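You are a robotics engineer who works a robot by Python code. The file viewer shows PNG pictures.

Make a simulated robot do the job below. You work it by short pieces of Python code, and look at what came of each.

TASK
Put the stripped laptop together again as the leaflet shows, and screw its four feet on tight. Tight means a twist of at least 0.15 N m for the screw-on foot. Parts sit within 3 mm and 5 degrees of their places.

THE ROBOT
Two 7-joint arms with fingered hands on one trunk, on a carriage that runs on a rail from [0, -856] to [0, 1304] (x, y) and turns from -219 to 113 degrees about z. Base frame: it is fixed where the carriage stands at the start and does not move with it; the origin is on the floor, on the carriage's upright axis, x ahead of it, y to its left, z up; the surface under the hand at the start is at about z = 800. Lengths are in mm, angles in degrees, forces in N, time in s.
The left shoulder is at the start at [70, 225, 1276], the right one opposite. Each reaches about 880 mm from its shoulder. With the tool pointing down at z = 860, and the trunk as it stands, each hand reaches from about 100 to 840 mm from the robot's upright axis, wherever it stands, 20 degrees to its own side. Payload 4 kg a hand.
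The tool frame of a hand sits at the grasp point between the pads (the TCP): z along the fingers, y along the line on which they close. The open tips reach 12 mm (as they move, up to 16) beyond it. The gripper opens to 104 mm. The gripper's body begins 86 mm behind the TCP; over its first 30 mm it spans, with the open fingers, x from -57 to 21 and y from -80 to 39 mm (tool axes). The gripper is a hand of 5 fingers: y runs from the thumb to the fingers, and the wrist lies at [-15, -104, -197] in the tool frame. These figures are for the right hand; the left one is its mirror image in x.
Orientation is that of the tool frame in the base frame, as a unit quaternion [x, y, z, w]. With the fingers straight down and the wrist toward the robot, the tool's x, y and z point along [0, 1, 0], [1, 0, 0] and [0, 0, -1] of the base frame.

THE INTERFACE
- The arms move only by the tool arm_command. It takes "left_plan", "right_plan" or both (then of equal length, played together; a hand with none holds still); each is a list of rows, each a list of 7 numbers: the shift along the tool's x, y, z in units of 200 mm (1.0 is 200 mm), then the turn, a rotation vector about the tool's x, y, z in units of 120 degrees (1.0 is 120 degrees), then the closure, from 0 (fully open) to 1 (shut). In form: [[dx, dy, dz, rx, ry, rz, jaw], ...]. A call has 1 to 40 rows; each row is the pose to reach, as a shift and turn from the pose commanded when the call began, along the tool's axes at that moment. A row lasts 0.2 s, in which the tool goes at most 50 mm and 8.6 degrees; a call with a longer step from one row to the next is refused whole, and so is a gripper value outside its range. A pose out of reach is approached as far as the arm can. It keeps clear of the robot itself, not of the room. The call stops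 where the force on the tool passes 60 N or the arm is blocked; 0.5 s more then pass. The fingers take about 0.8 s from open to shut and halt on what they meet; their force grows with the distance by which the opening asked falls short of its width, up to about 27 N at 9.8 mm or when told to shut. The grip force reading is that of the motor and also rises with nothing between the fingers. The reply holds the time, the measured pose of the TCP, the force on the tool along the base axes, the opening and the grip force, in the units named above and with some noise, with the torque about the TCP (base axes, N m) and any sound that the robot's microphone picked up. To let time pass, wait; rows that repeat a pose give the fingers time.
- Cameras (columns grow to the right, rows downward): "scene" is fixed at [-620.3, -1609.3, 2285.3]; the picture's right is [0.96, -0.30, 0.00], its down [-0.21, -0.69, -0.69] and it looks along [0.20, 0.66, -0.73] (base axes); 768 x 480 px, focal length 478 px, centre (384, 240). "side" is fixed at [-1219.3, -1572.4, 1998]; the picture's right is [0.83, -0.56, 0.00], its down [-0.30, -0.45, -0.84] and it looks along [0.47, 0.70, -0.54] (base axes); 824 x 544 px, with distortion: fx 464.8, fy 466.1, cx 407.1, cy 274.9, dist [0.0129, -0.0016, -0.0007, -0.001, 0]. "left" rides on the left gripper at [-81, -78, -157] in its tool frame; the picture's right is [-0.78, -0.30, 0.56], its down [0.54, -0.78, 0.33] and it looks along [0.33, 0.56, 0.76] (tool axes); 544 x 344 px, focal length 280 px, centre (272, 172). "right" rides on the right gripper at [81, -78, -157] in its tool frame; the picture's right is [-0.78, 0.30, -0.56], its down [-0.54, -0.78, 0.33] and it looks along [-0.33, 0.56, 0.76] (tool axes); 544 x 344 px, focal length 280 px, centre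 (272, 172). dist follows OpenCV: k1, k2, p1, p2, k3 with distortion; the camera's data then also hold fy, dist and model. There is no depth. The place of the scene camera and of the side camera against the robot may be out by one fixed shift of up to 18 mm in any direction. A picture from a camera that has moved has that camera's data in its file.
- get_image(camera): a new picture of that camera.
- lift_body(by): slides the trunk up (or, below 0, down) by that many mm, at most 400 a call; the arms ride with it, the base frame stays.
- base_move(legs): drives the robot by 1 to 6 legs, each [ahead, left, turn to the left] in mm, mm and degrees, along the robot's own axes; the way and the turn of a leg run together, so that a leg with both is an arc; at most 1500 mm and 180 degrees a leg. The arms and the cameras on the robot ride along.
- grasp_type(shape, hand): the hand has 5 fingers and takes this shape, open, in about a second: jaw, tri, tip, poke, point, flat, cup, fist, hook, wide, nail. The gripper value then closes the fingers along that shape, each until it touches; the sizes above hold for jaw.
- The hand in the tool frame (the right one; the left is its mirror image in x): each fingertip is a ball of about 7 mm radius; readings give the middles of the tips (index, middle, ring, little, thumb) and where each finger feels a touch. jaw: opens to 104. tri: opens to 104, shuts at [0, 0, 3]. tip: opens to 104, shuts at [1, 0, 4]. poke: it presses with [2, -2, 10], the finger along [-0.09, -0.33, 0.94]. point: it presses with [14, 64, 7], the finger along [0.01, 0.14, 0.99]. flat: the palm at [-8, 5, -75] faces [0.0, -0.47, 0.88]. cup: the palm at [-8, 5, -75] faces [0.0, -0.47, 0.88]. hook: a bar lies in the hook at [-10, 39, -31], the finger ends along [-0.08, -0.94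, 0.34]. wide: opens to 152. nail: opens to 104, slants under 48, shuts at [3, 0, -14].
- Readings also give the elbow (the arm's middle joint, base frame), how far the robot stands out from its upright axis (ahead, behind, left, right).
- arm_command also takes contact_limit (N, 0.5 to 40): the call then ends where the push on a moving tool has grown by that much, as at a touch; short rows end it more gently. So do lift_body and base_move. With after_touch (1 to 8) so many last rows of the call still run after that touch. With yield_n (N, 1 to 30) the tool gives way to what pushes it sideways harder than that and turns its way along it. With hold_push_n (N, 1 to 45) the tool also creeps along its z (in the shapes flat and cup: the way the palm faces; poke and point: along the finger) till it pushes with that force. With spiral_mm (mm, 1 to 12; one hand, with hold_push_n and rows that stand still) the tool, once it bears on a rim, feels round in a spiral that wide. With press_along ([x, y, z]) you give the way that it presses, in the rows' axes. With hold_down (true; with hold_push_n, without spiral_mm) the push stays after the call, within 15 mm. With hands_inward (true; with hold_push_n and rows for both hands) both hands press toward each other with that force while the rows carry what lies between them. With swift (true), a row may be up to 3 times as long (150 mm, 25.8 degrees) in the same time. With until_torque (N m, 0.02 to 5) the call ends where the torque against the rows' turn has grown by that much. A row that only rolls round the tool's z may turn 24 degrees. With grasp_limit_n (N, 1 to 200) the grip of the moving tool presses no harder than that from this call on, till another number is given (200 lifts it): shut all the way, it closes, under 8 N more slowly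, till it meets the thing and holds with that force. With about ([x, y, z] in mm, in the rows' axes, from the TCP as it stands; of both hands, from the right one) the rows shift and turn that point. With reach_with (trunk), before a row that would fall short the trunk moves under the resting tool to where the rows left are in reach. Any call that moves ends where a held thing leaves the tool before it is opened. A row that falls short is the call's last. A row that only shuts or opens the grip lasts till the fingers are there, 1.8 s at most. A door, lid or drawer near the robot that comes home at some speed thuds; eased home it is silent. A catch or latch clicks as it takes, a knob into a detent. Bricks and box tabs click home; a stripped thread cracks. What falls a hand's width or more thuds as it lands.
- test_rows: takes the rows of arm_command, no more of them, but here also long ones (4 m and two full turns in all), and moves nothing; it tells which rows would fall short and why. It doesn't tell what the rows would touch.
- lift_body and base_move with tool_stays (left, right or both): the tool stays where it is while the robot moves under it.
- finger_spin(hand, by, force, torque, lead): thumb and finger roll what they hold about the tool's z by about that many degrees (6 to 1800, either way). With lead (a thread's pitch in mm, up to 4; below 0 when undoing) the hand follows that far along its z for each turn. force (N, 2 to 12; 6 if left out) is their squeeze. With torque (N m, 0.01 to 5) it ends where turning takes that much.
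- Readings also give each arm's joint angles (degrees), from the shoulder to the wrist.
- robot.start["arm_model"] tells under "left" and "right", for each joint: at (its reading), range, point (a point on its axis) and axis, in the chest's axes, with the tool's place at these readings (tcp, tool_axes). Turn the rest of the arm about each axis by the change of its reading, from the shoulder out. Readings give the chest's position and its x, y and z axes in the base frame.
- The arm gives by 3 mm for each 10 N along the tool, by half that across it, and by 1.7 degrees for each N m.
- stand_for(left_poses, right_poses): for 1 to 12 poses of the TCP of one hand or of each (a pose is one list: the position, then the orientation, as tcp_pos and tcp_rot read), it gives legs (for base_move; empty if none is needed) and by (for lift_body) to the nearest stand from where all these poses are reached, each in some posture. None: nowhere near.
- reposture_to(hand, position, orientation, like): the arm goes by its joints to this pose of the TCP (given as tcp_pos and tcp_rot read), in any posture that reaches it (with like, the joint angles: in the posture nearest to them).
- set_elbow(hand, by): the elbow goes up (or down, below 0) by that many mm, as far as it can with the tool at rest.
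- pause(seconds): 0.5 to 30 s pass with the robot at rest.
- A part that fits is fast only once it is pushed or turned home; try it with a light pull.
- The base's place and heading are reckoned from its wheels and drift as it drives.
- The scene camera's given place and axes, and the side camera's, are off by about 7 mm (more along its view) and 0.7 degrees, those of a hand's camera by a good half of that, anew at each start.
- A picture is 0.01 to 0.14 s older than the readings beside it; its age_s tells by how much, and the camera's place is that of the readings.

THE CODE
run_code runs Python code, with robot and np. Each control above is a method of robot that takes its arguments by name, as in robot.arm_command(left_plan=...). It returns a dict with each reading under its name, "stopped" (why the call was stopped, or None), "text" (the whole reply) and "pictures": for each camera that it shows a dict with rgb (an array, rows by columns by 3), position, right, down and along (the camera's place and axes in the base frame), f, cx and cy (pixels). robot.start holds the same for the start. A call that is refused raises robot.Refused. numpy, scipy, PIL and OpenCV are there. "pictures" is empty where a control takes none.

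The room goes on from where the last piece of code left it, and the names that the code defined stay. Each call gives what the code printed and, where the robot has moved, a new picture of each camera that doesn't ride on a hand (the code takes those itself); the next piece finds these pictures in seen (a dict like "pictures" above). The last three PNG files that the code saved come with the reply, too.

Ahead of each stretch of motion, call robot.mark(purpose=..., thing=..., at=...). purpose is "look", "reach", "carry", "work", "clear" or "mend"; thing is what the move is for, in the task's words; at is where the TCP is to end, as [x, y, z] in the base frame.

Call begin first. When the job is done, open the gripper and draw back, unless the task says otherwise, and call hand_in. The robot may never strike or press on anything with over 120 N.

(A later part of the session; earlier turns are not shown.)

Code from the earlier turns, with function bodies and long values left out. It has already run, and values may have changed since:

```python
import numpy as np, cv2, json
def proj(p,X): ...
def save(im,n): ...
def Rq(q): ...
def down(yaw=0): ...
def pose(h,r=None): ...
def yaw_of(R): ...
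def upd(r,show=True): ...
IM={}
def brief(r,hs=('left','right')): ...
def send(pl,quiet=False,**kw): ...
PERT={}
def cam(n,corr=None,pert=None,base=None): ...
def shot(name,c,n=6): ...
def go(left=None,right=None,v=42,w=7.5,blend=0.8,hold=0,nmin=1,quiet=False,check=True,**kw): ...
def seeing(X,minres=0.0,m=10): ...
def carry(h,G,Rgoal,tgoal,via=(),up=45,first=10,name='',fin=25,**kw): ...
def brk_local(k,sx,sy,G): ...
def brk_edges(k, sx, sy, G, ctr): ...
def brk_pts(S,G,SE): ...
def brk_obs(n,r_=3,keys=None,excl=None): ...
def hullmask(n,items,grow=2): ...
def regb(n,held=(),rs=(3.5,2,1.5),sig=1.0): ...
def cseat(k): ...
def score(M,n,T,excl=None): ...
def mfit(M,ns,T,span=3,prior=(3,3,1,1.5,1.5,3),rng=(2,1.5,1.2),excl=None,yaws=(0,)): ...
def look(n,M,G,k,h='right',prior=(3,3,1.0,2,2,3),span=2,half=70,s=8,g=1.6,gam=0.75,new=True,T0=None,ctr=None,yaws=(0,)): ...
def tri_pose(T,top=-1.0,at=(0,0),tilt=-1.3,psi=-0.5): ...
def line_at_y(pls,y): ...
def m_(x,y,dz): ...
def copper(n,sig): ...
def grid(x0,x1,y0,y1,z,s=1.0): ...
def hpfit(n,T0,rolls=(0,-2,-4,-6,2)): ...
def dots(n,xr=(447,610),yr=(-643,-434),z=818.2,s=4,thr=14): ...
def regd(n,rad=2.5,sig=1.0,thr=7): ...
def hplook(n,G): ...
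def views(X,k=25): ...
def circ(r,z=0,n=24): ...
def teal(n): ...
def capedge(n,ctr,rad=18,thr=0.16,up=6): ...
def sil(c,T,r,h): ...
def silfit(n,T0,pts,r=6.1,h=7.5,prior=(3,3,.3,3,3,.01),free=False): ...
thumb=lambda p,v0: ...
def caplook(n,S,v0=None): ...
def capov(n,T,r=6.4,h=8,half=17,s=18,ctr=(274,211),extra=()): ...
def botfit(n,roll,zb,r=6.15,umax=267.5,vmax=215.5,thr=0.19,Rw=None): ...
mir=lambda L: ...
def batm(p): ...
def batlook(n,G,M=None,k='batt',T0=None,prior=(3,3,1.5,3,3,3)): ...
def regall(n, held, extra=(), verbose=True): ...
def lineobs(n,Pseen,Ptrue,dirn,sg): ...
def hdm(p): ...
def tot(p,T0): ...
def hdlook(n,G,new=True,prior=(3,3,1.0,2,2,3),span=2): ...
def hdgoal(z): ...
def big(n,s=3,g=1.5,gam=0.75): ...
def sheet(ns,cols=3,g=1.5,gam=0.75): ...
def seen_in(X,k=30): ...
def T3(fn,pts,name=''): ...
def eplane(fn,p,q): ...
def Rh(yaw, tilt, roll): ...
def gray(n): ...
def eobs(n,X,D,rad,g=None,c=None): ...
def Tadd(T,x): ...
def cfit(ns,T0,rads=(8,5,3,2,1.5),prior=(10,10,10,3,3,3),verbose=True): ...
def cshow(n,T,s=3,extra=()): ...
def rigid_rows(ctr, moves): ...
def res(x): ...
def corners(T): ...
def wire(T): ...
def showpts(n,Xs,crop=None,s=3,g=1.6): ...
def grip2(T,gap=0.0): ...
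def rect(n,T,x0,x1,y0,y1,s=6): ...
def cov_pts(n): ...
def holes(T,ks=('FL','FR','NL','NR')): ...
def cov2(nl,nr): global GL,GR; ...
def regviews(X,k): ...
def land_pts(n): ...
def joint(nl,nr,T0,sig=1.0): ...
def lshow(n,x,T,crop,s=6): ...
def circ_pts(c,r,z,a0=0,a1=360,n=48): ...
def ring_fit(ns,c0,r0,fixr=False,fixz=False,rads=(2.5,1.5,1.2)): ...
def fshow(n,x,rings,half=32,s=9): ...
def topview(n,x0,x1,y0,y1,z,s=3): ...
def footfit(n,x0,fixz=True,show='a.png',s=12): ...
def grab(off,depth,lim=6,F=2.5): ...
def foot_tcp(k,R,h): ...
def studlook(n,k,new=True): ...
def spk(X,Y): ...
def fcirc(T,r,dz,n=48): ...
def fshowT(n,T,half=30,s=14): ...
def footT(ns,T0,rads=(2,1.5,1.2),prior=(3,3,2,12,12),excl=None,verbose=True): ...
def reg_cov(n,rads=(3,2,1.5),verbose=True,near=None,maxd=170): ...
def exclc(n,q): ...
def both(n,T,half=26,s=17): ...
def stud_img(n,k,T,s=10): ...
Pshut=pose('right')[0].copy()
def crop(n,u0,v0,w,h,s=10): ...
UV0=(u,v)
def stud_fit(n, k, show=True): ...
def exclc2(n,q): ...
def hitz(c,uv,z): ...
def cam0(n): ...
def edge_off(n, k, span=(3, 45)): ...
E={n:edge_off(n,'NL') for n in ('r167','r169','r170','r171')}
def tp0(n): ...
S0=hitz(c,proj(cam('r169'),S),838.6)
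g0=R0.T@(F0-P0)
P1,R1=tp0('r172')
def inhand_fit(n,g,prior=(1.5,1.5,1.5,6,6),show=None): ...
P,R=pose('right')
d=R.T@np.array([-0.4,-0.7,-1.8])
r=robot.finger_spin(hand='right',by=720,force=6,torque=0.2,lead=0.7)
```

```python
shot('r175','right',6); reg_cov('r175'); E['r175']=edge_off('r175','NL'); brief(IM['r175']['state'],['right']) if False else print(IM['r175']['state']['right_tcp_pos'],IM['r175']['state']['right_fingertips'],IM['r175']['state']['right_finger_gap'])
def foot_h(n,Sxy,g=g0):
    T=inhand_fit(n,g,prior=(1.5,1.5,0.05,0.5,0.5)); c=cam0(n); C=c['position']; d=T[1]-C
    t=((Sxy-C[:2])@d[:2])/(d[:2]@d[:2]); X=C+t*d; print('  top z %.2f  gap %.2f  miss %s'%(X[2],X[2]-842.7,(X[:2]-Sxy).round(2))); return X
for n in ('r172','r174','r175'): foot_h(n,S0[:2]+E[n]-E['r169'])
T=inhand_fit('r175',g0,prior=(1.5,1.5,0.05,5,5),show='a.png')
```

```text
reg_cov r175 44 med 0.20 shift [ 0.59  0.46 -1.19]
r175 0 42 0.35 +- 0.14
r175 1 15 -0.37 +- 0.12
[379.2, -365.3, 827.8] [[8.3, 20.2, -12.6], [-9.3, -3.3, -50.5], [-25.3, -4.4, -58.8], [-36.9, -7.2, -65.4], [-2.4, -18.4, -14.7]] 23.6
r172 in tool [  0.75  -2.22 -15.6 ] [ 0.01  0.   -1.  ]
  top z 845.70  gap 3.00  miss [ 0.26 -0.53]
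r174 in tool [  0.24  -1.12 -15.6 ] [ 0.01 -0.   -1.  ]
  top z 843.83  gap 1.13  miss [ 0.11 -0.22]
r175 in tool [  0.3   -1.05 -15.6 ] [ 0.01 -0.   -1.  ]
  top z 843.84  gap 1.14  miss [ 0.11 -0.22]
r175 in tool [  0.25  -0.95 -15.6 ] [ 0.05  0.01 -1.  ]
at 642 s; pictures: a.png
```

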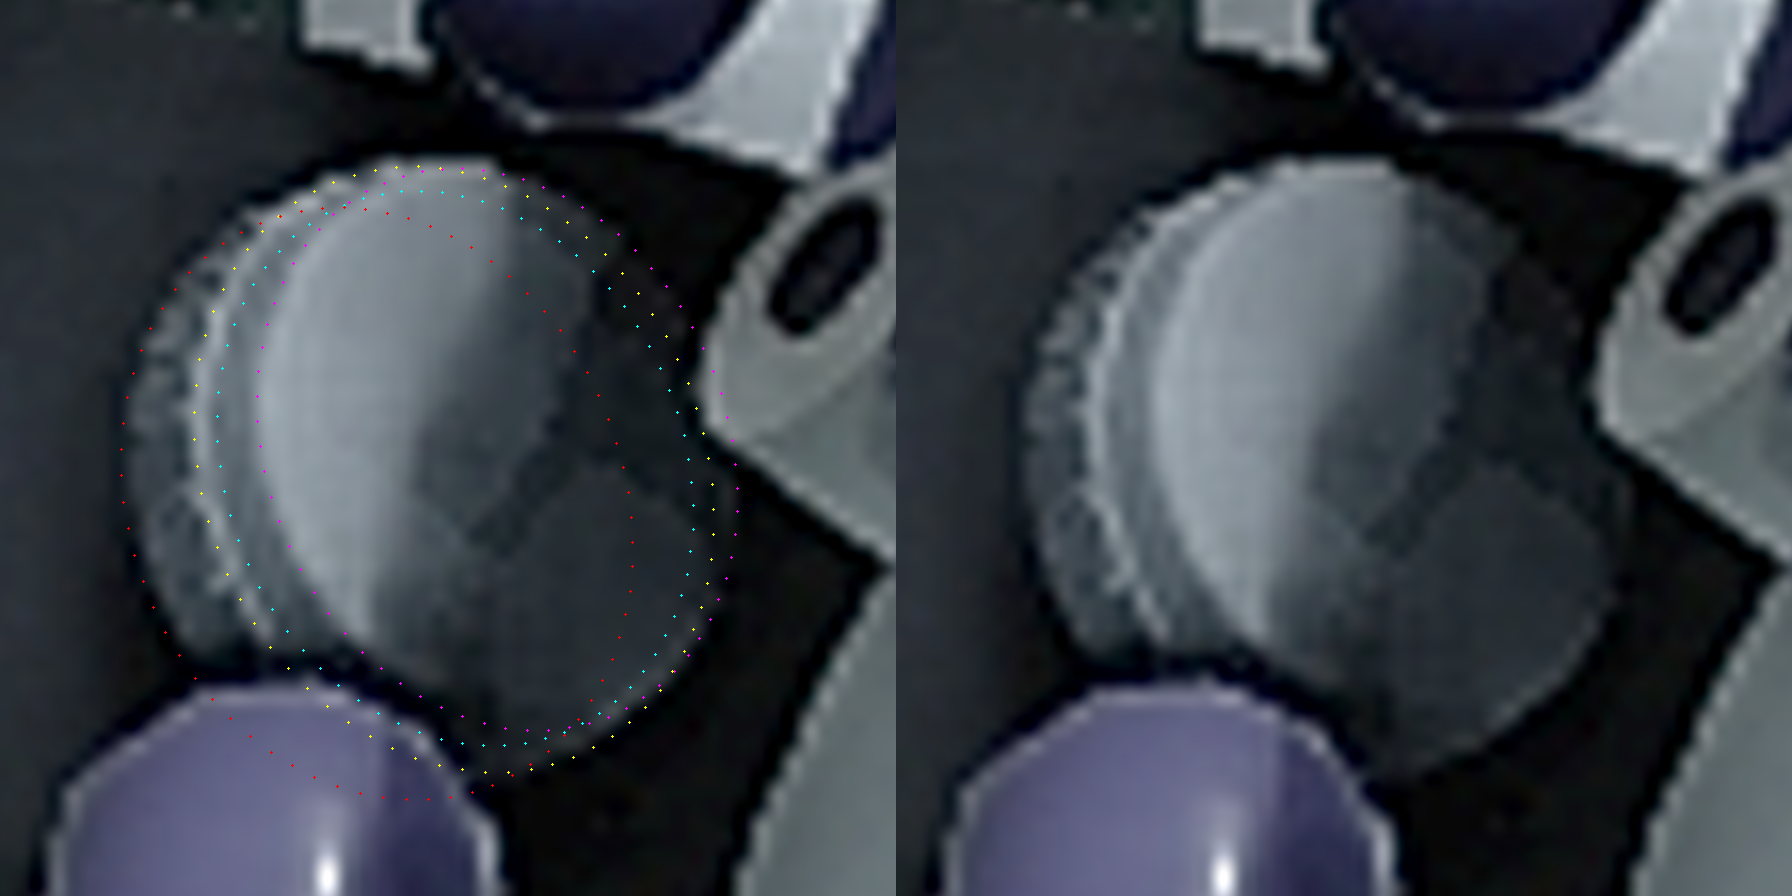

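```python
r=robot.finger_spin(hand='right',by=1000,force=8,torque=0.22,lead=0.1); upd(r,False); brief(r,['right']); print(r['right_fingertips'])
shot('r176','right',6); reg_cov('r176'); E['r176']=edge_off('r176','NL')
foot_h('r176',S0[:2]+E['r176']-E['r169'])
save(np.hstack([crop(n,UV0[0]-35,UV0[1]-40,70,80,12) for n in ('r175','r176')]),'a.png')
```

```text
t=701.4 stopped=the grip shut on nothing
 right [ 380.2 -365.6  834.8] yaw 82.2 tilt 0.5 F [-0.1, 0.5, -0.1] T [-0.02, 0.0, 0.01] gap 0.0 grip 9.4 q [51, 8, -88, 92, 50, -51, 3]
  | left_mean force: [-0.04, 0.14, 0.05]
  | right_mean force: [-0.09, 0.05, 0.89]
  | fingers rolled: 670.0
  | strokes: 21
  | stopped: the grip shut on nothing
[[6.0, 3.5, -14.3], [-7.9, -2.9, -51.3], [-25.4, -7.3, -59.7], [-36.1, -7.4, -64.6], [1.7, -6.7, -15.3]]
reg_cov r176 49 med 0.21 shift [ 0.26  0.66 -1.15]
r176 0 40 0.51 +- 0.13
r176 1 10 -0.56 +- 0.25
r176 in tool [ -0.92   0.97 -15.61] [-0.  0. -1.]
  top z 853.60  gap 10.90  miss [-0.  0.]
at 703 s; pictures: scene, side, a.png
```

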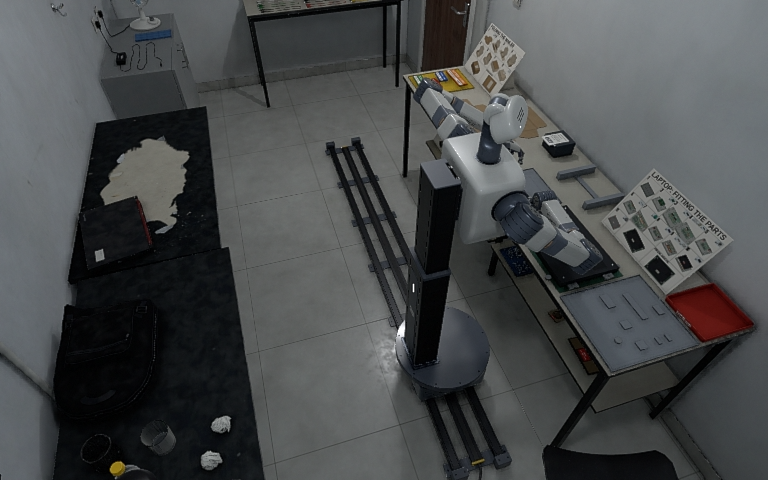

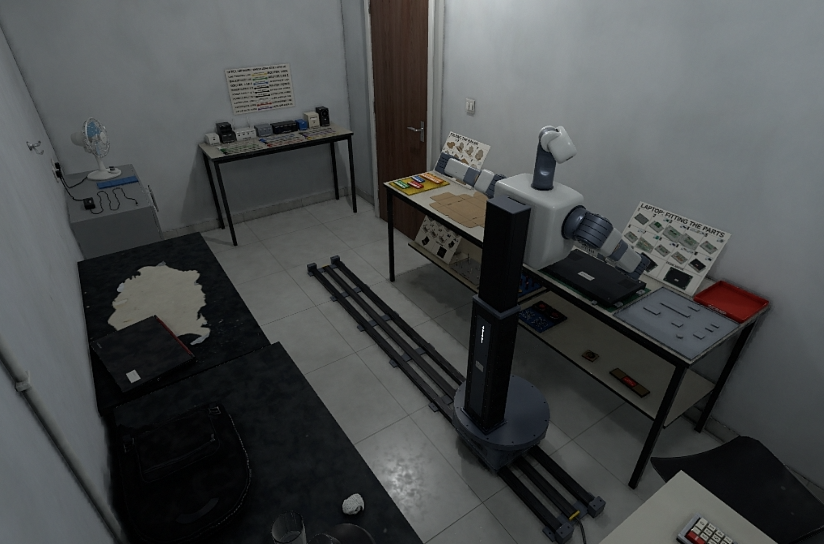

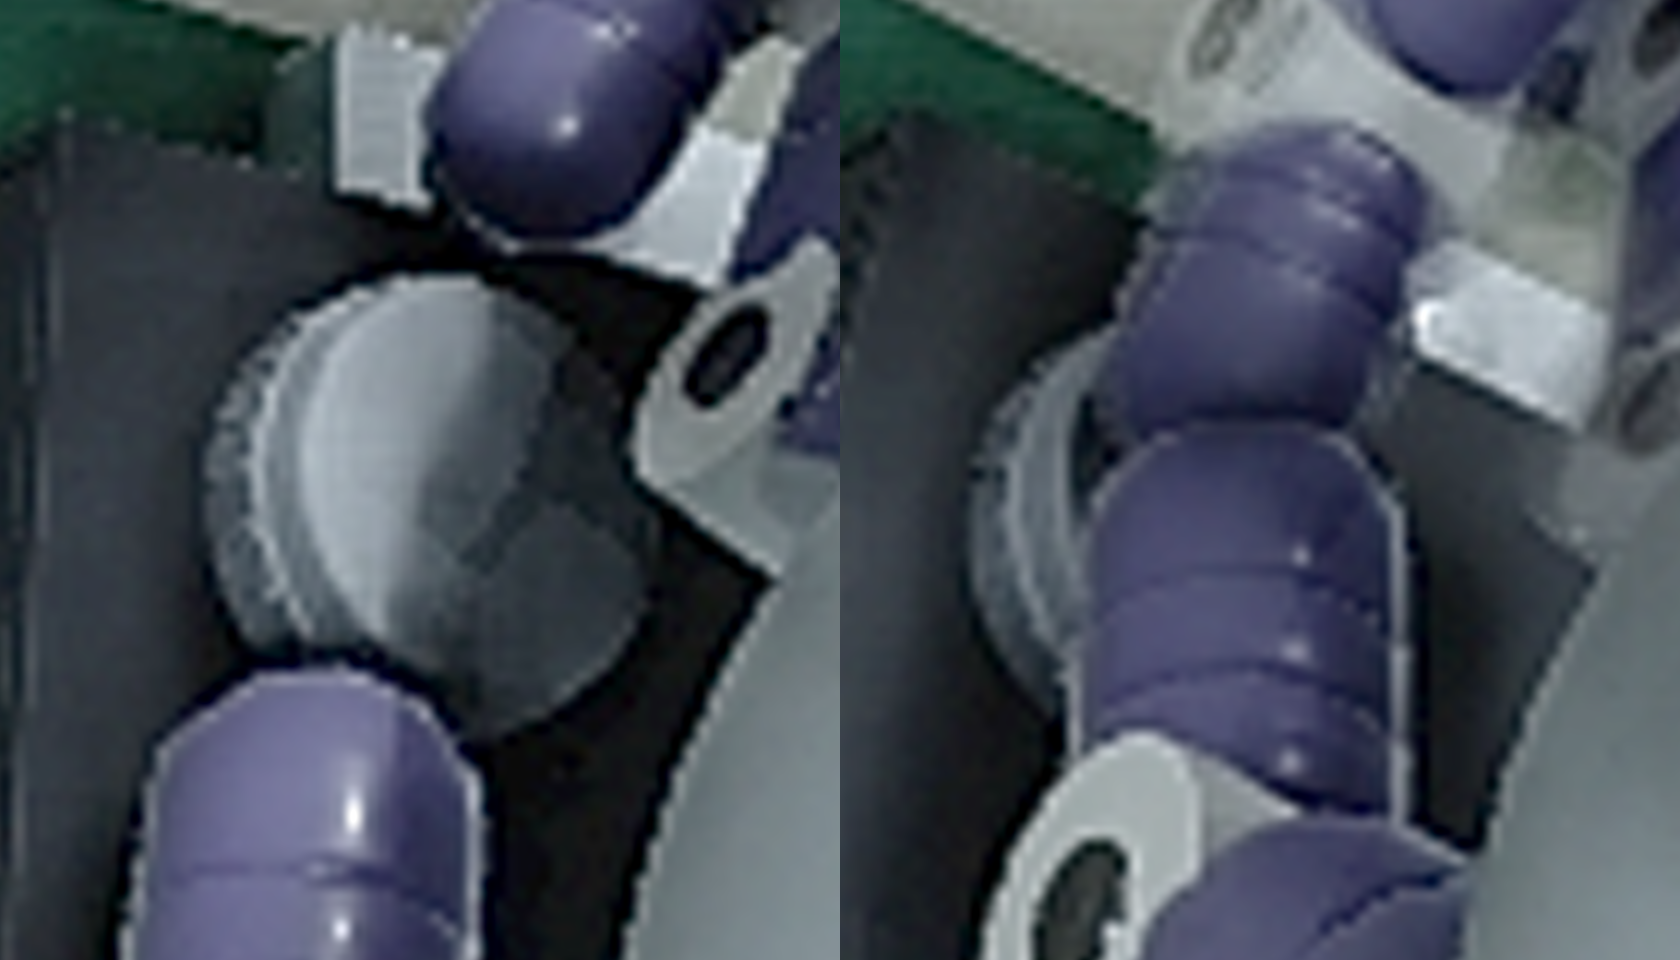

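```python
print([l for l in r['text'].split('\n') if not l.startswith('left')])
P,R=pose('right'); robot.mark(purpose='mend',thing='screw-on foot',at=[379.2,-365.6,827.0])
Rt=down(82); Pt=np.array([379.0,-365.6,828.5])
r=go(right=[(P+[0,0,1],R,0.8,2),(P+[0,0,1.5],Rt,0.66,2)],nmin=2)
r=go(right=[(Pt,Rt,0.66,4)]); print(r['right_fingertips'])
shot('r177','right',6); reg_cov('r177'); E['r177']=edge_off('r177','NL')
foot_h('r177',S0[:2]+E['r177']-E['r169'],g=g0+[0.5,-0.5,1.5])
T=inhand_fit('r177',g0+[0.5,-0.5,1.5],prior=(1.5,1.5,0.05,5,5),show='a.png')
```

```text
['clock: 701.4', 'right_tcp_pos: [380.2, -365.6, 834.8]', 'right_tcp_rot: [0.068, 0.998, 0.0, -0.004]', 'right_wrist_force: [-0.1, 0.5, -0.1]', 'right_mean force: [-0.09, 0.05, 0.89]', 'right_torque: [-0.02, 0.0, 0.01]', 'right_finger_gap: 0.0', 'right_grasp_force: 9.4', 'right_shape: nail', 'right_fingertips: [[6.0, 3.5, -14.3], [-7.9, -2.9, -51.3], [-25.4, -7.3, -59.7], [-36.1, -7.4, -64.6], [1.7, -6.7, -15.3]]', 'right_joint angles: [51.4, 7.6, -88.2, 92.2, 50.0, -51.1, 3.4]', 'right_elbow: [338.0, -789.2, 1056.4]', 'trunk travel left (down, up): [-763.0, 177.0]', 'robot x, y, heading: [1.9, -538.1, 0.1]', 'stands out: [506.0, 228.0, 2063.0, 537.0]', 'chest position: [0.0, -540.0, 1266.7]', 'chest axes: [[1.0, 0.0029, 0.0001], [-0.0029, 1.0, 0.0], [-0.0001, 0.0, 1.0]]', 'fingers rolled: 670.0', 'strokes: 21', 'stopped: the grip shut on nothing']
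t=704.3 stopped=None
 right [ 379.  -366.2  835.6] yaw 82.2 tilt 0.3 F [-0.2, 0.0, -0.5] T [0.01, -0.02, 0.03] gap 34.8 grip 0.0 q [51, 8, -88, 92, 49, -51, 4]
  | right joints allow a turn about the tool's z of: [80.0, -90.0]
t=705.8 stopped=None
 right [ 380.8 -365.4  828.9] yaw 82.2 tilt 0.3 F [0.4, -0.4, 0.3] T [0.0, 0.03, -0.01] gap 36.0 grip 0.0 q [51, 8, -88, 92, 49, -50, 3]
  | right joints allow a turn about the tool's z of: [80.0, -90.0]
[[2.1, 25.7, -14.0], [-8.2, -3.0, -47.0], [-25.0, -6.8, -55.3], [-35.9, -7.5, -61.5], [0.5, -24.6, -14.5]]
reg_cov r177 48 med 0.14 shift [-0.11  0.68 -0.49]
r177 0 41 0.98 +- 0.14
r177 1 9 -1.15 +- 0.13
r177 in tool [  0.84  -2.09 -14.11] [ 0.01 -0.01 -1.  ]
  top z 842.68  gap -0.02  miss [ 0.25 -0.32]
r177 in tool [  0.81  -2.14 -14.1 ] [ 0.02 -0.01 -1.  ]
at 707 s; pictures: scene, side, a.png
```

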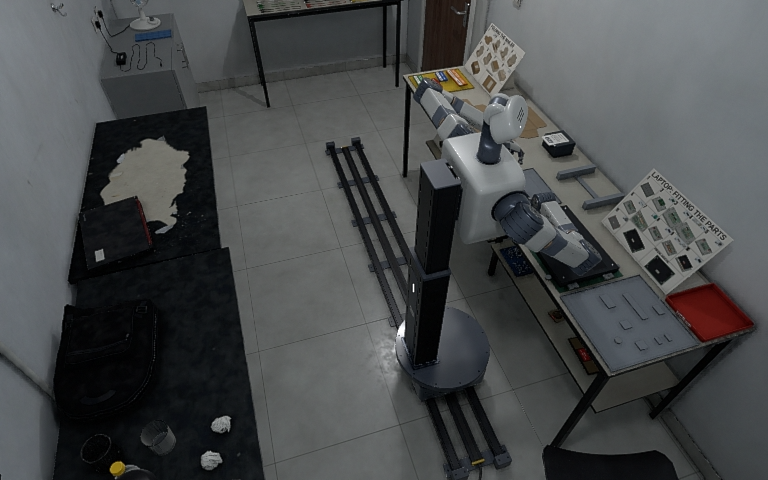

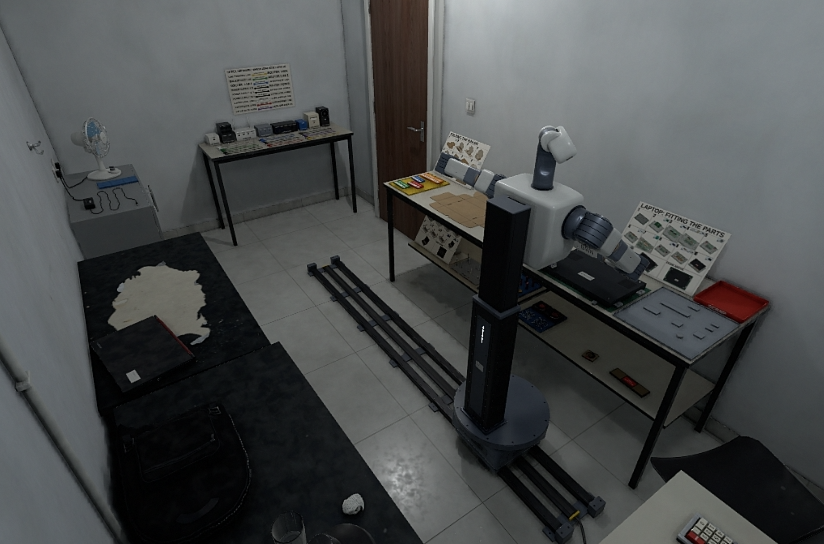

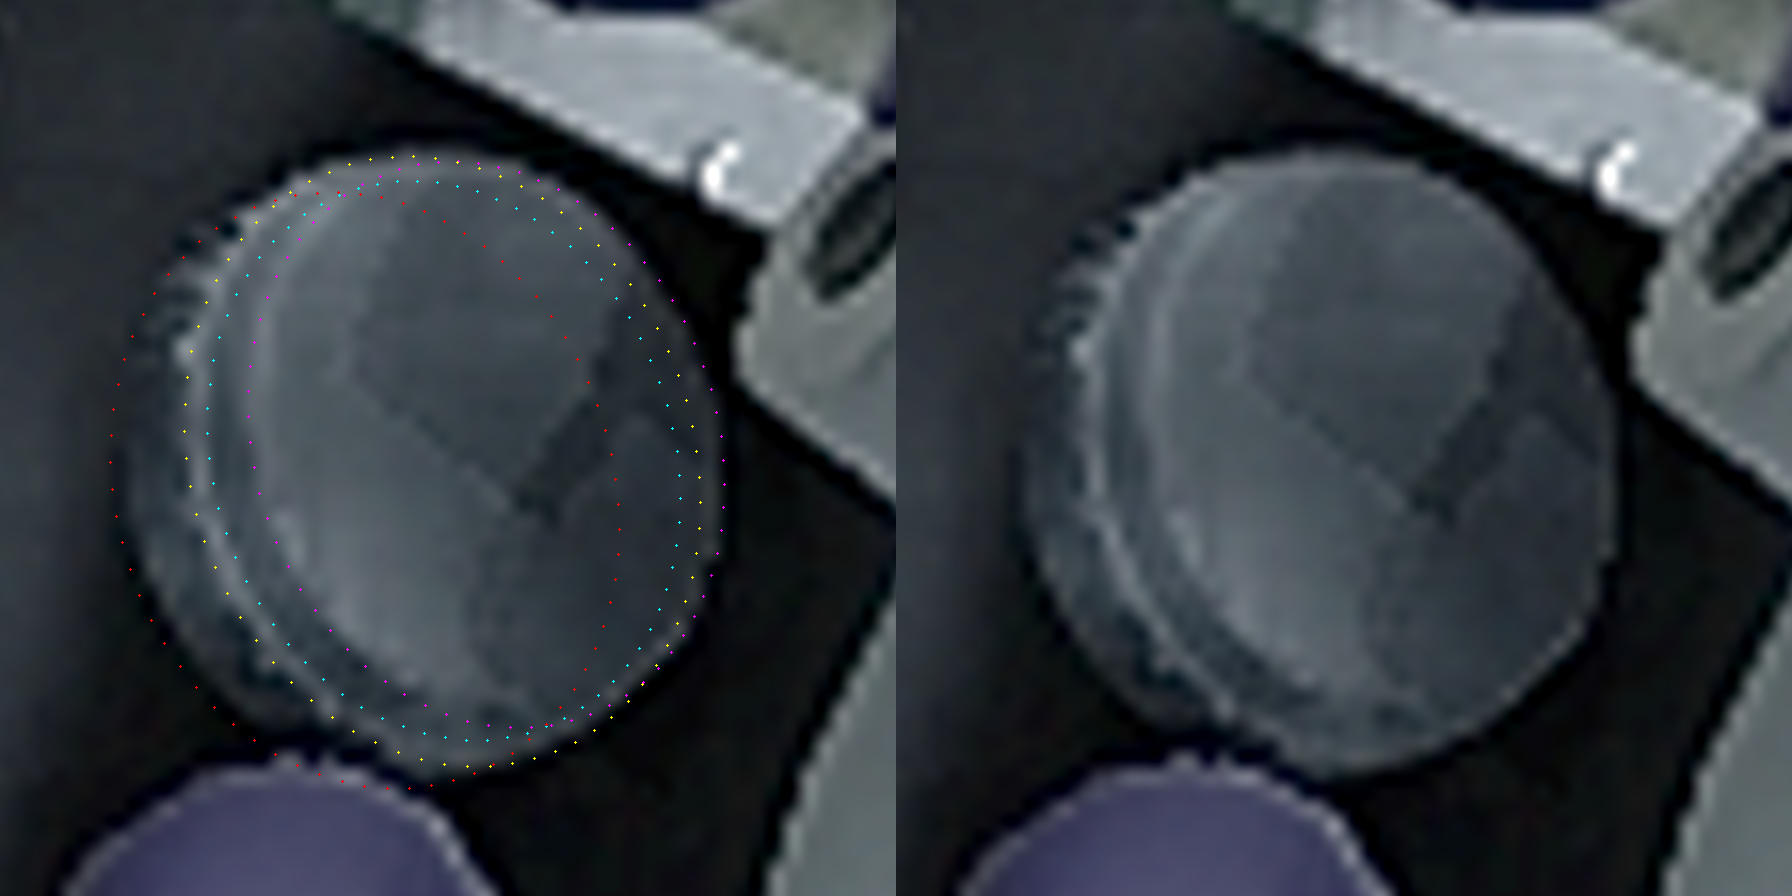

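```python
def meanT(n=8,lab=''):
    F=[];Tq=[]
    for _ in range(n):
        q=robot.get_image(camera='right'); F.append(q['right_wrist_force']); Tq.append(q['right_torque'])
    F=np.array(F);Tq=np.array(Tq); print(lab,'F',F.mean(0).round(2),'T',Tq.mean(0).round(3),'+-%.3f'%(Tq[:,2].std()/np.sqrt(n)),'tcp',q['right_tcp_pos'],'yaw %.1f'%yaw_of(Rq(q['right_tcp_rot'])),'grip',q['right_grasp_force'],q.get('right_touch'),[q['right_fingertips'][i] for i in (0,4)]); return F.mean(0),Tq.mean(0)
F0_,T0_=meanT(12,'free')
P,R=pose('right'); robot.mark(purpose='work',thing='screw-on foot',at=[380.5,-366.6,826.9])
r=send({'right_plan':[[0,-1.2/200,2.0/200,0,0,0,0.72],[0,-1.2/200,2.0/200,0,0,0,1.0]]},grasp_limit_n=12)
meanT(8,'gripped')
```

```text
Traceback (most recent call last):
  File "code372", line 6, in <module>
    F0_,T0_=meanT(12,'free')
            ~~~~~^^^^^^^^^^^
  File "code372", line 4, in meanT
    q=robot.get_image(camera='right'); F.append(q['right_wrist_force']); Tq.append(q['right_torque'])
                                                ~^^^^^^^^^^^^^^^^^^^^^
KeyError: 'right_wrist_force'
at 709 s; pictures: none, as the robot has not moved
```

```python
q=robot.get_image(camera='right'); print(q.keys()); print(q['text'])
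q=robot.pause(seconds=0.5); print([ (k,v) for k,v in q.items() if 'right' in k and ('torque' in k or 'force' in k)])
```

```text
dict_keys(['stopped', 'text', 'taken', 'pictures'])
taken
[('right_wrist_force', [-0.2, -0.9, -0.1]), ('right_mean force', [-0.09, 0.24, -0.11]), ('right_torque', [-0.04, -0.01, 0.0]), ('right_grasp_force', 0.0)]
at 712 s; pictures: scene, side
```

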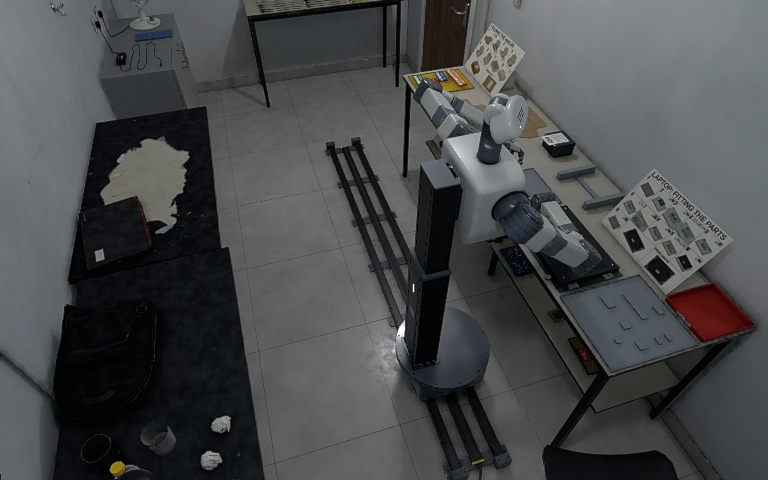

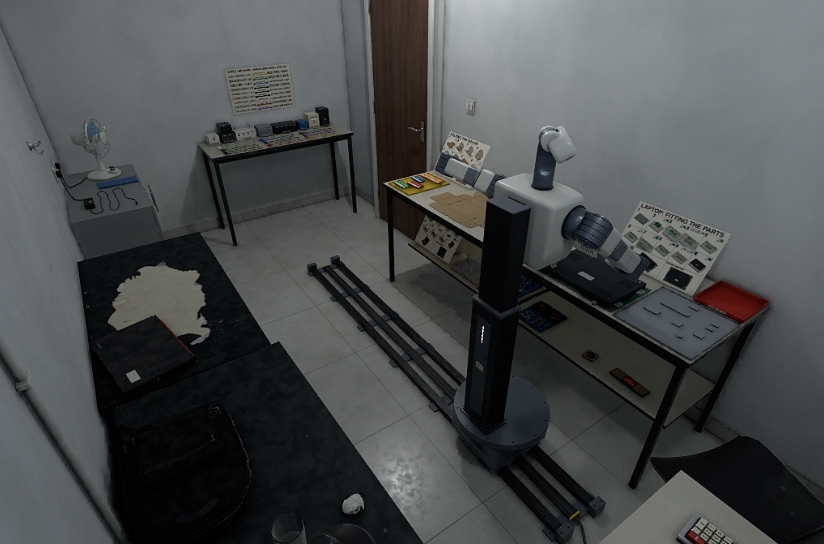

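```python
def meanT(n=3,lab='',first=None):
    F=[];Tq=[] if first is None else [first['right_torque']]
    for _ in range(n):
        q=robot.pause(seconds=0.5); upd(q,False); F.append(q['right_mean force']); Tq.append(q['right_torque'])
    F=np.array(F);Tq=np.array(Tq); print(lab,'F',F.mean(0).round(2),'T',Tq.mean(0).round(3),'Tz',Tq[:,2],'tcp',q['right_tcp_pos'],'yaw %.1f'%yaw_of(Rq(q['right_tcp_rot'])),'grip',q['right_grasp_force'],q.get('right_touch'),[q['right_fingertips'][i] for i in (0,4)]); return F.mean(0),Tq.mean(0)
P,R=pose('right'); robot.mark(purpose='work',thing='screw-on foot',at=[380.5,-366.6,826.9])
r=send({'right_plan':[[0,-1.2/200,2.0/200,0,0,0,0.72],[0,-1.2/200,2.0/200,0,0,0,1.0]]},grasp_limit_n=12)
meanT(2,'gripped',r)
shot('r178','right',2); save(np.hstack([crop(n,UV0[0]-35,UV0[1]-40,70,80,12) for n in ('r177','r178')]),'a.png')
```

```text
t=714.1 stopped=None
 right [ 380.9 -366.4  827.6] yaw 82.2 tilt 0.3 F [0.3, 1.1, 0.6] T [0.04, -0.01, 0.03] gap 18.3 grip 12.3 q [51, 8, -89, 92, 49, -50, 3]
  | right_touch: [[-0.8, 12.1, -7.4], -, -, -, [-0.1, -11.7, -7.8]]
  | right joints allow a turn about the tool's z of: [80.0, -90.0]
gripped F [0.21 1.2  0.86] T [ 0.01 -0.02  0.05] Tz [0.03 0.05 0.07] tcp [380.9, -366.4, 827.6] yaw 82.2 grip 12.2 [[-0.8, 12.0, -8.0], None, None, None, [-0.3, -12.0, -8.4]] [[3.1, 16.4, -13.5], [3.6, -17.8, -14.9]]
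at 716 s; pictures: scene, side, a.png
```

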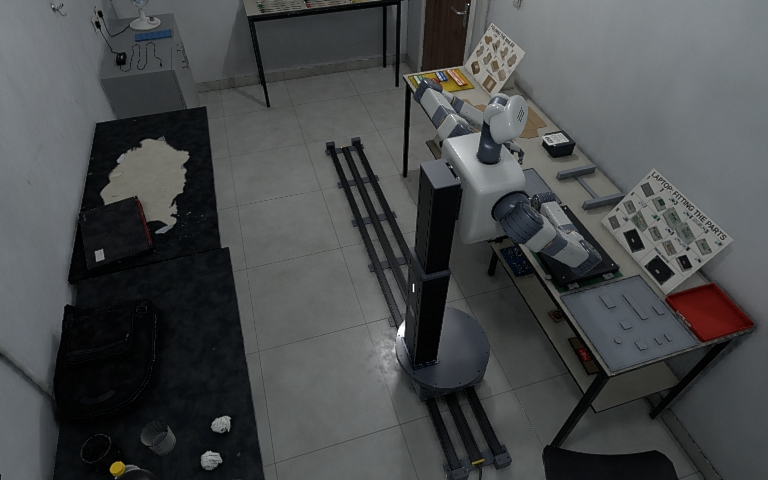

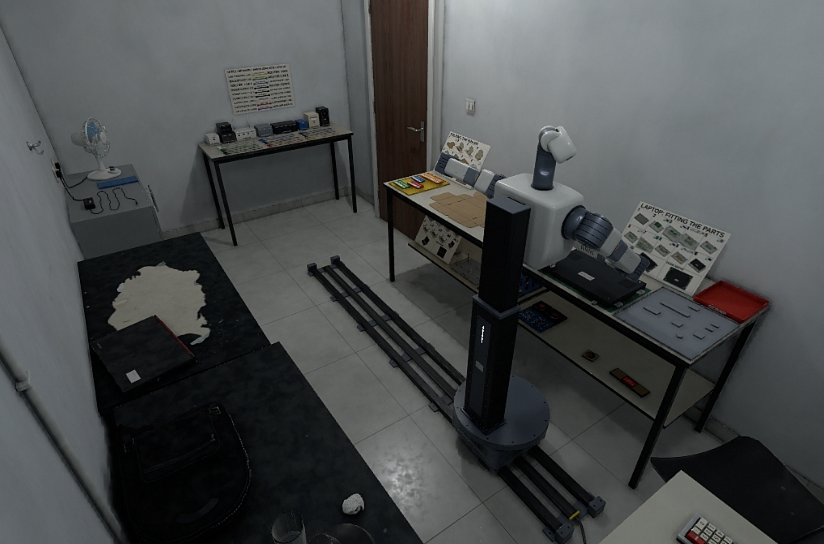

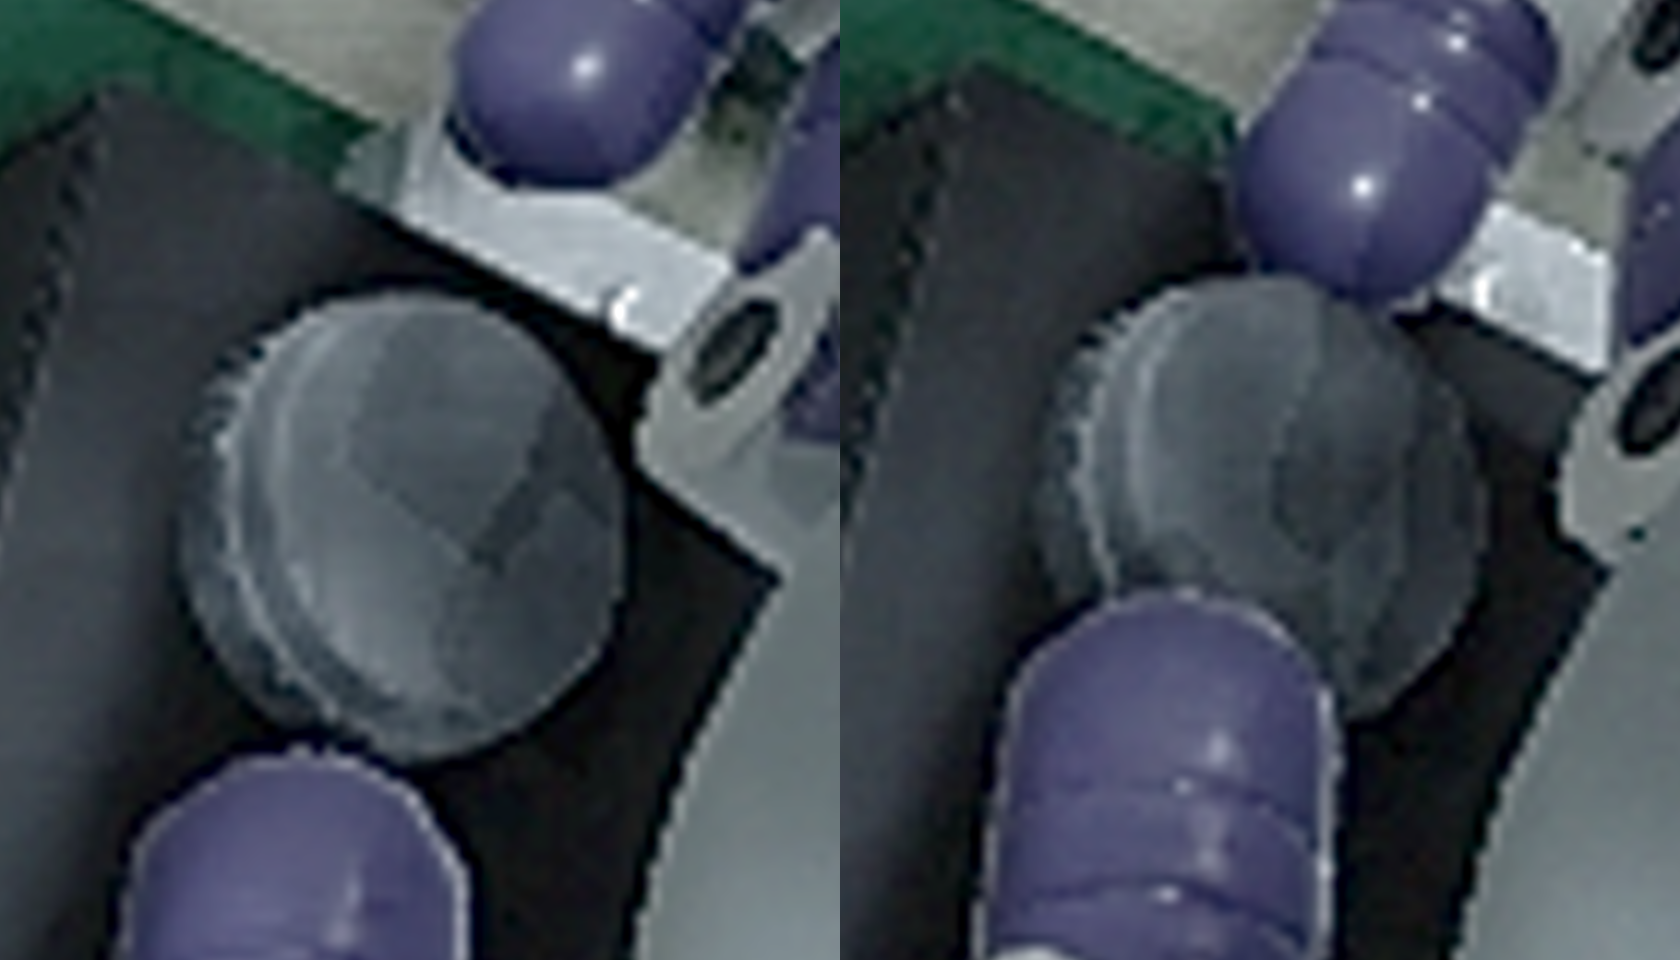

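```python
def twist(deg,step=1.5,ut=0.16,about=(0,0,-10),**kw):
    rows=[[0,0,0,0,0,a/120,1.0] for a in np.arange(step,deg+1e-6,step)]
    r=send({'right_plan':rows},until_torque=ut,about=list(about),**kw); return r
r=twist(15,ut=0.16,about=(-0.3,0,-10))
meanT(2,'twisted',r)
shot('r179','right',2); save(np.hstack([crop(n,UV0[0]-35,UV0[1]-40,70,80,12) for n in ('r178','r179')]),'a.png')
```

```text
t=720.4 stopped=None
 right [ 381.3 -366.4  827.7] yaw 66.9 tilt 0.3 F [0.7, 0.7, 1.5] T [-0.01, -0.03, 0.08] gap 18.0 grip 11.5 q [45, 7, -85, 95, 32, -57, 22]
  | right_touch: [[2.1, 12.6, -8.6], -, -, -, [-1.7, -11.9, -9.6]]
  | right joints allow a turn about the tool's z of: [60.0, -100.0]
twisted F [ 2.36 -0.36  1.21] T [0.02 0.   0.04] Tz [0.08 0.02 0.03] tcp [379.7, -367.3, 828.6] yaw 66.9 grip 11.8 [[1.3, 10.4, -8.7], None, None, None, [0.0, -12.8, -8.7]] [[4.5, 15.9, -12.2], [0.8, -18.2, -14.9]]
at 722 s; pictures: scene, side, a.png
```

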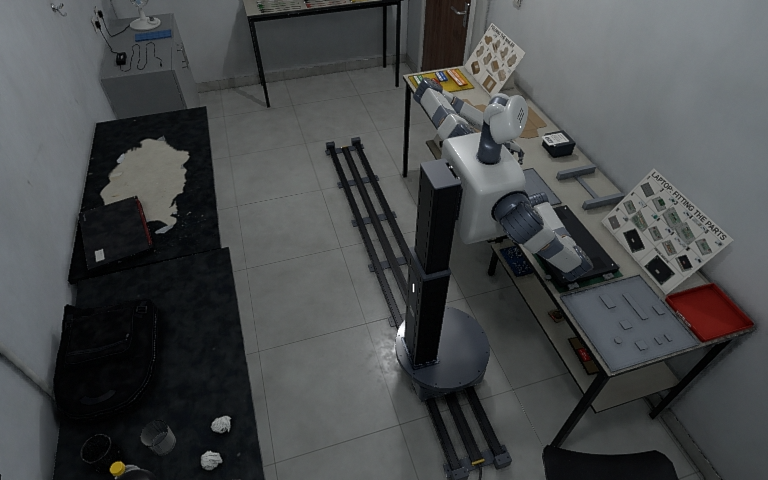

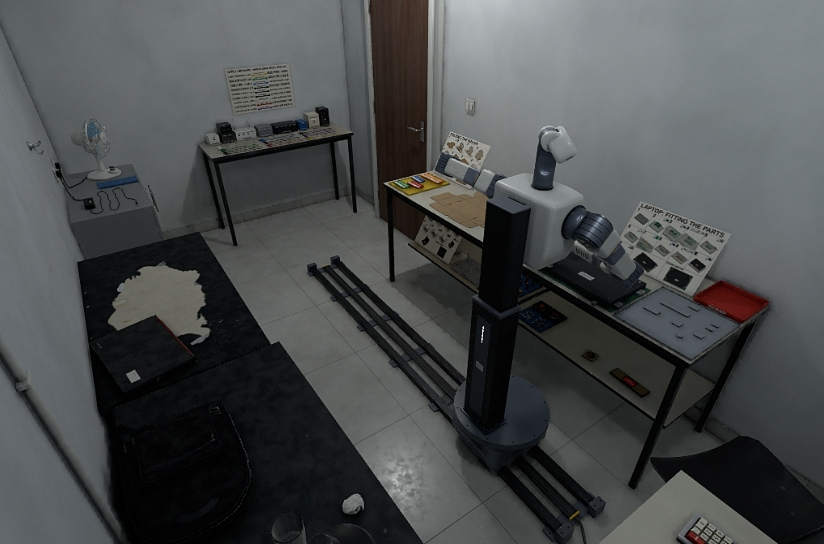

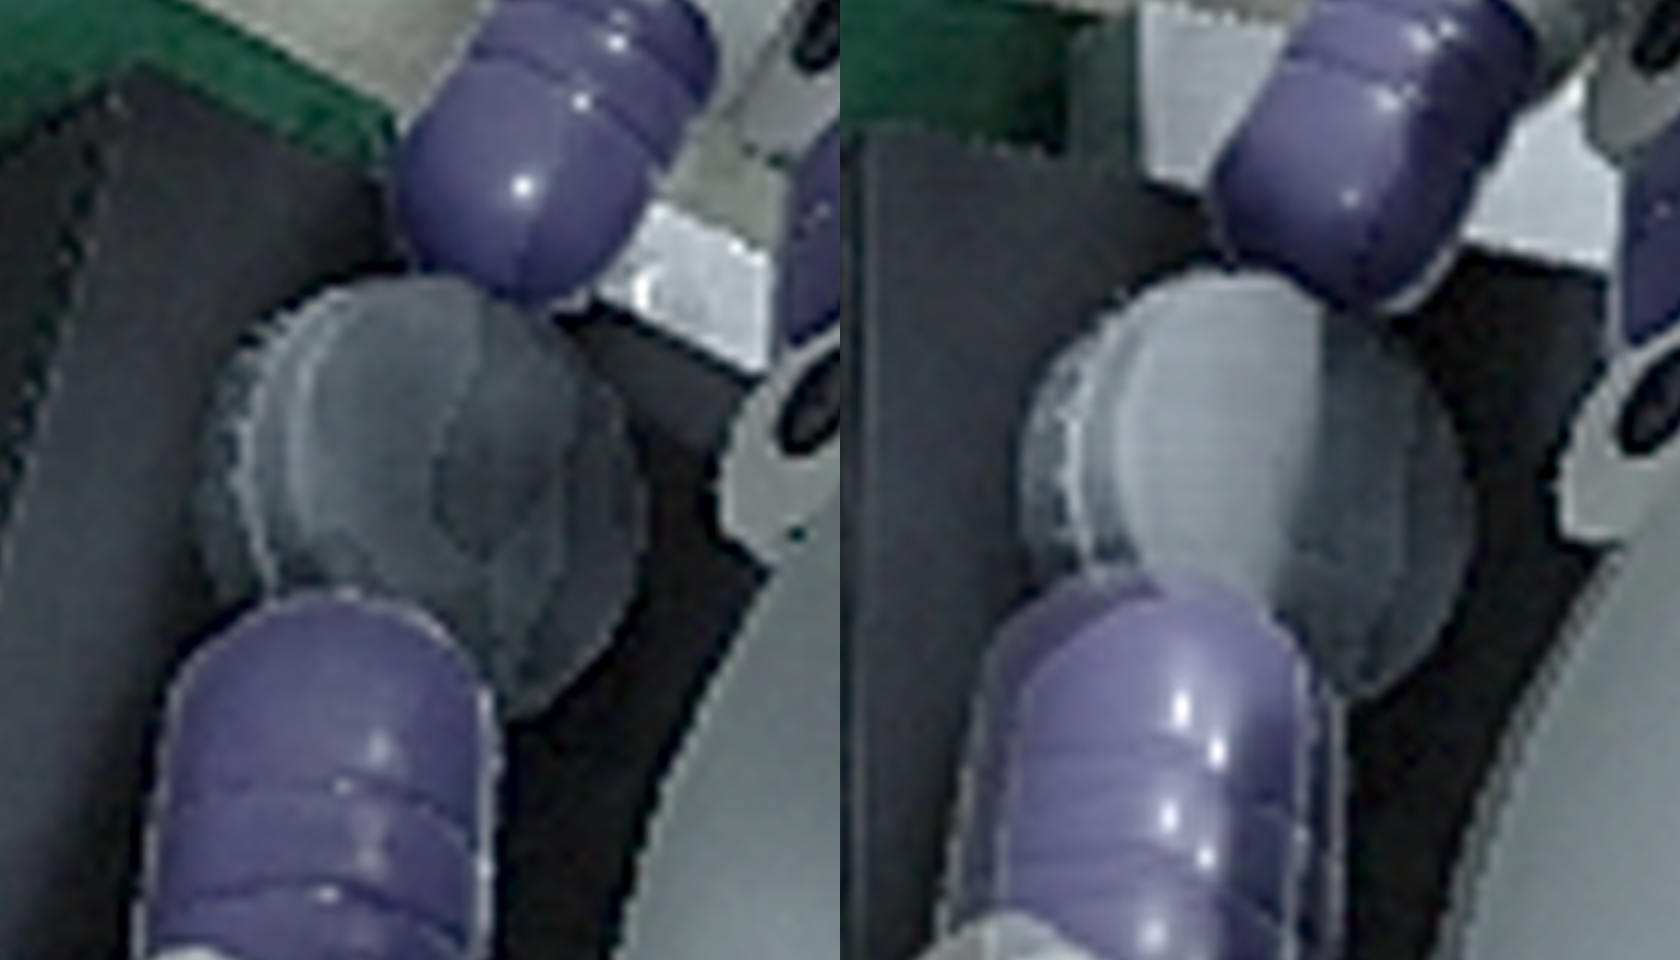

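```python
for k in range(2):
    r=twist(9,ut=0.15,about=(0.3,-0.8,-10)); print([r['right_fingertips'][i] for i in (0,4)])
    F,Tq=meanT(1,'twisted',r)
    if r['stopped'] or Tq[2]>0.17 or r['right_finger_gap']<12: break
shot('r180','right',2); save(np.hstack([crop(n,UV0[0]-35,UV0[1]-40,70,80,12) for n in ('r179','r180')]),'a.png')
```

```text
t=725.6 stopped=None
 right [ 378.  -365.5  828.7] yaw 58.4 tilt 0.5 F [-0.6, 0.3, 1.8] T [0.04, 0.0, 0.09] gap 16.5 grip 11.9 q [42, 7, -84, 97, 24, -61, 31]
  | right_touch: [[0.2, 11.3, -9.5], -, -, -, [-1.1, -11.1, -9.3]]
  | right joints allow a turn about the tool's z of: [50.0, -110.0]
[[3.4, 16.4, -12.7], [2.2, -16.8, -15.2]]
twisted F [-1.39  0.58  2.29] T [0.03 0.01 0.09] Tz [0.09 0.08] tcp [378.0, -365.5, 828.7] yaw 58.4 grip 12.2 [[1.3, 10.4, -8.7], None, None, None, [-1.2, -11.3, -9.6]] [[3.4, 16.4, -12.7], [2.2, -16.8, -15.2]]
t=727.9 stopped=None
 right [ 378.4 -365.4  828.5] yaw 49.2 tilt 0.4 F [-1.0, 0.0, 2.2] T [-0.02, -0.02, 0.17] gap 16.3 grip 12.1 q [38, 5, -82, 98, 16, -67, 40]
  | right_touch: [[-1.8, 11.5, -8.0], -, -, -, [0.5, -11.0, -9.1]]
  | right joints allow a turn about the tool's z of: [40.0, -120.0]
[[3.4, 16.4, -12.7], [2.2, -16.8, -15.2]]
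twisted F [-1.64  0.98  2.92] T [-0.01 -0.01  0.18] Tz [0.17 0.19] tcp [378.4, -365.4, 828.5] yaw 49.2 grip 11.8 [[-0.6, 11.1, -7.6], None, None, None, [-0.3, -11.1, -9.4]] [[3.4, 16.4, -12.7], [2.2, -16.8, -15.2]]
at 729 s; pictures: scene, side, a.png
```

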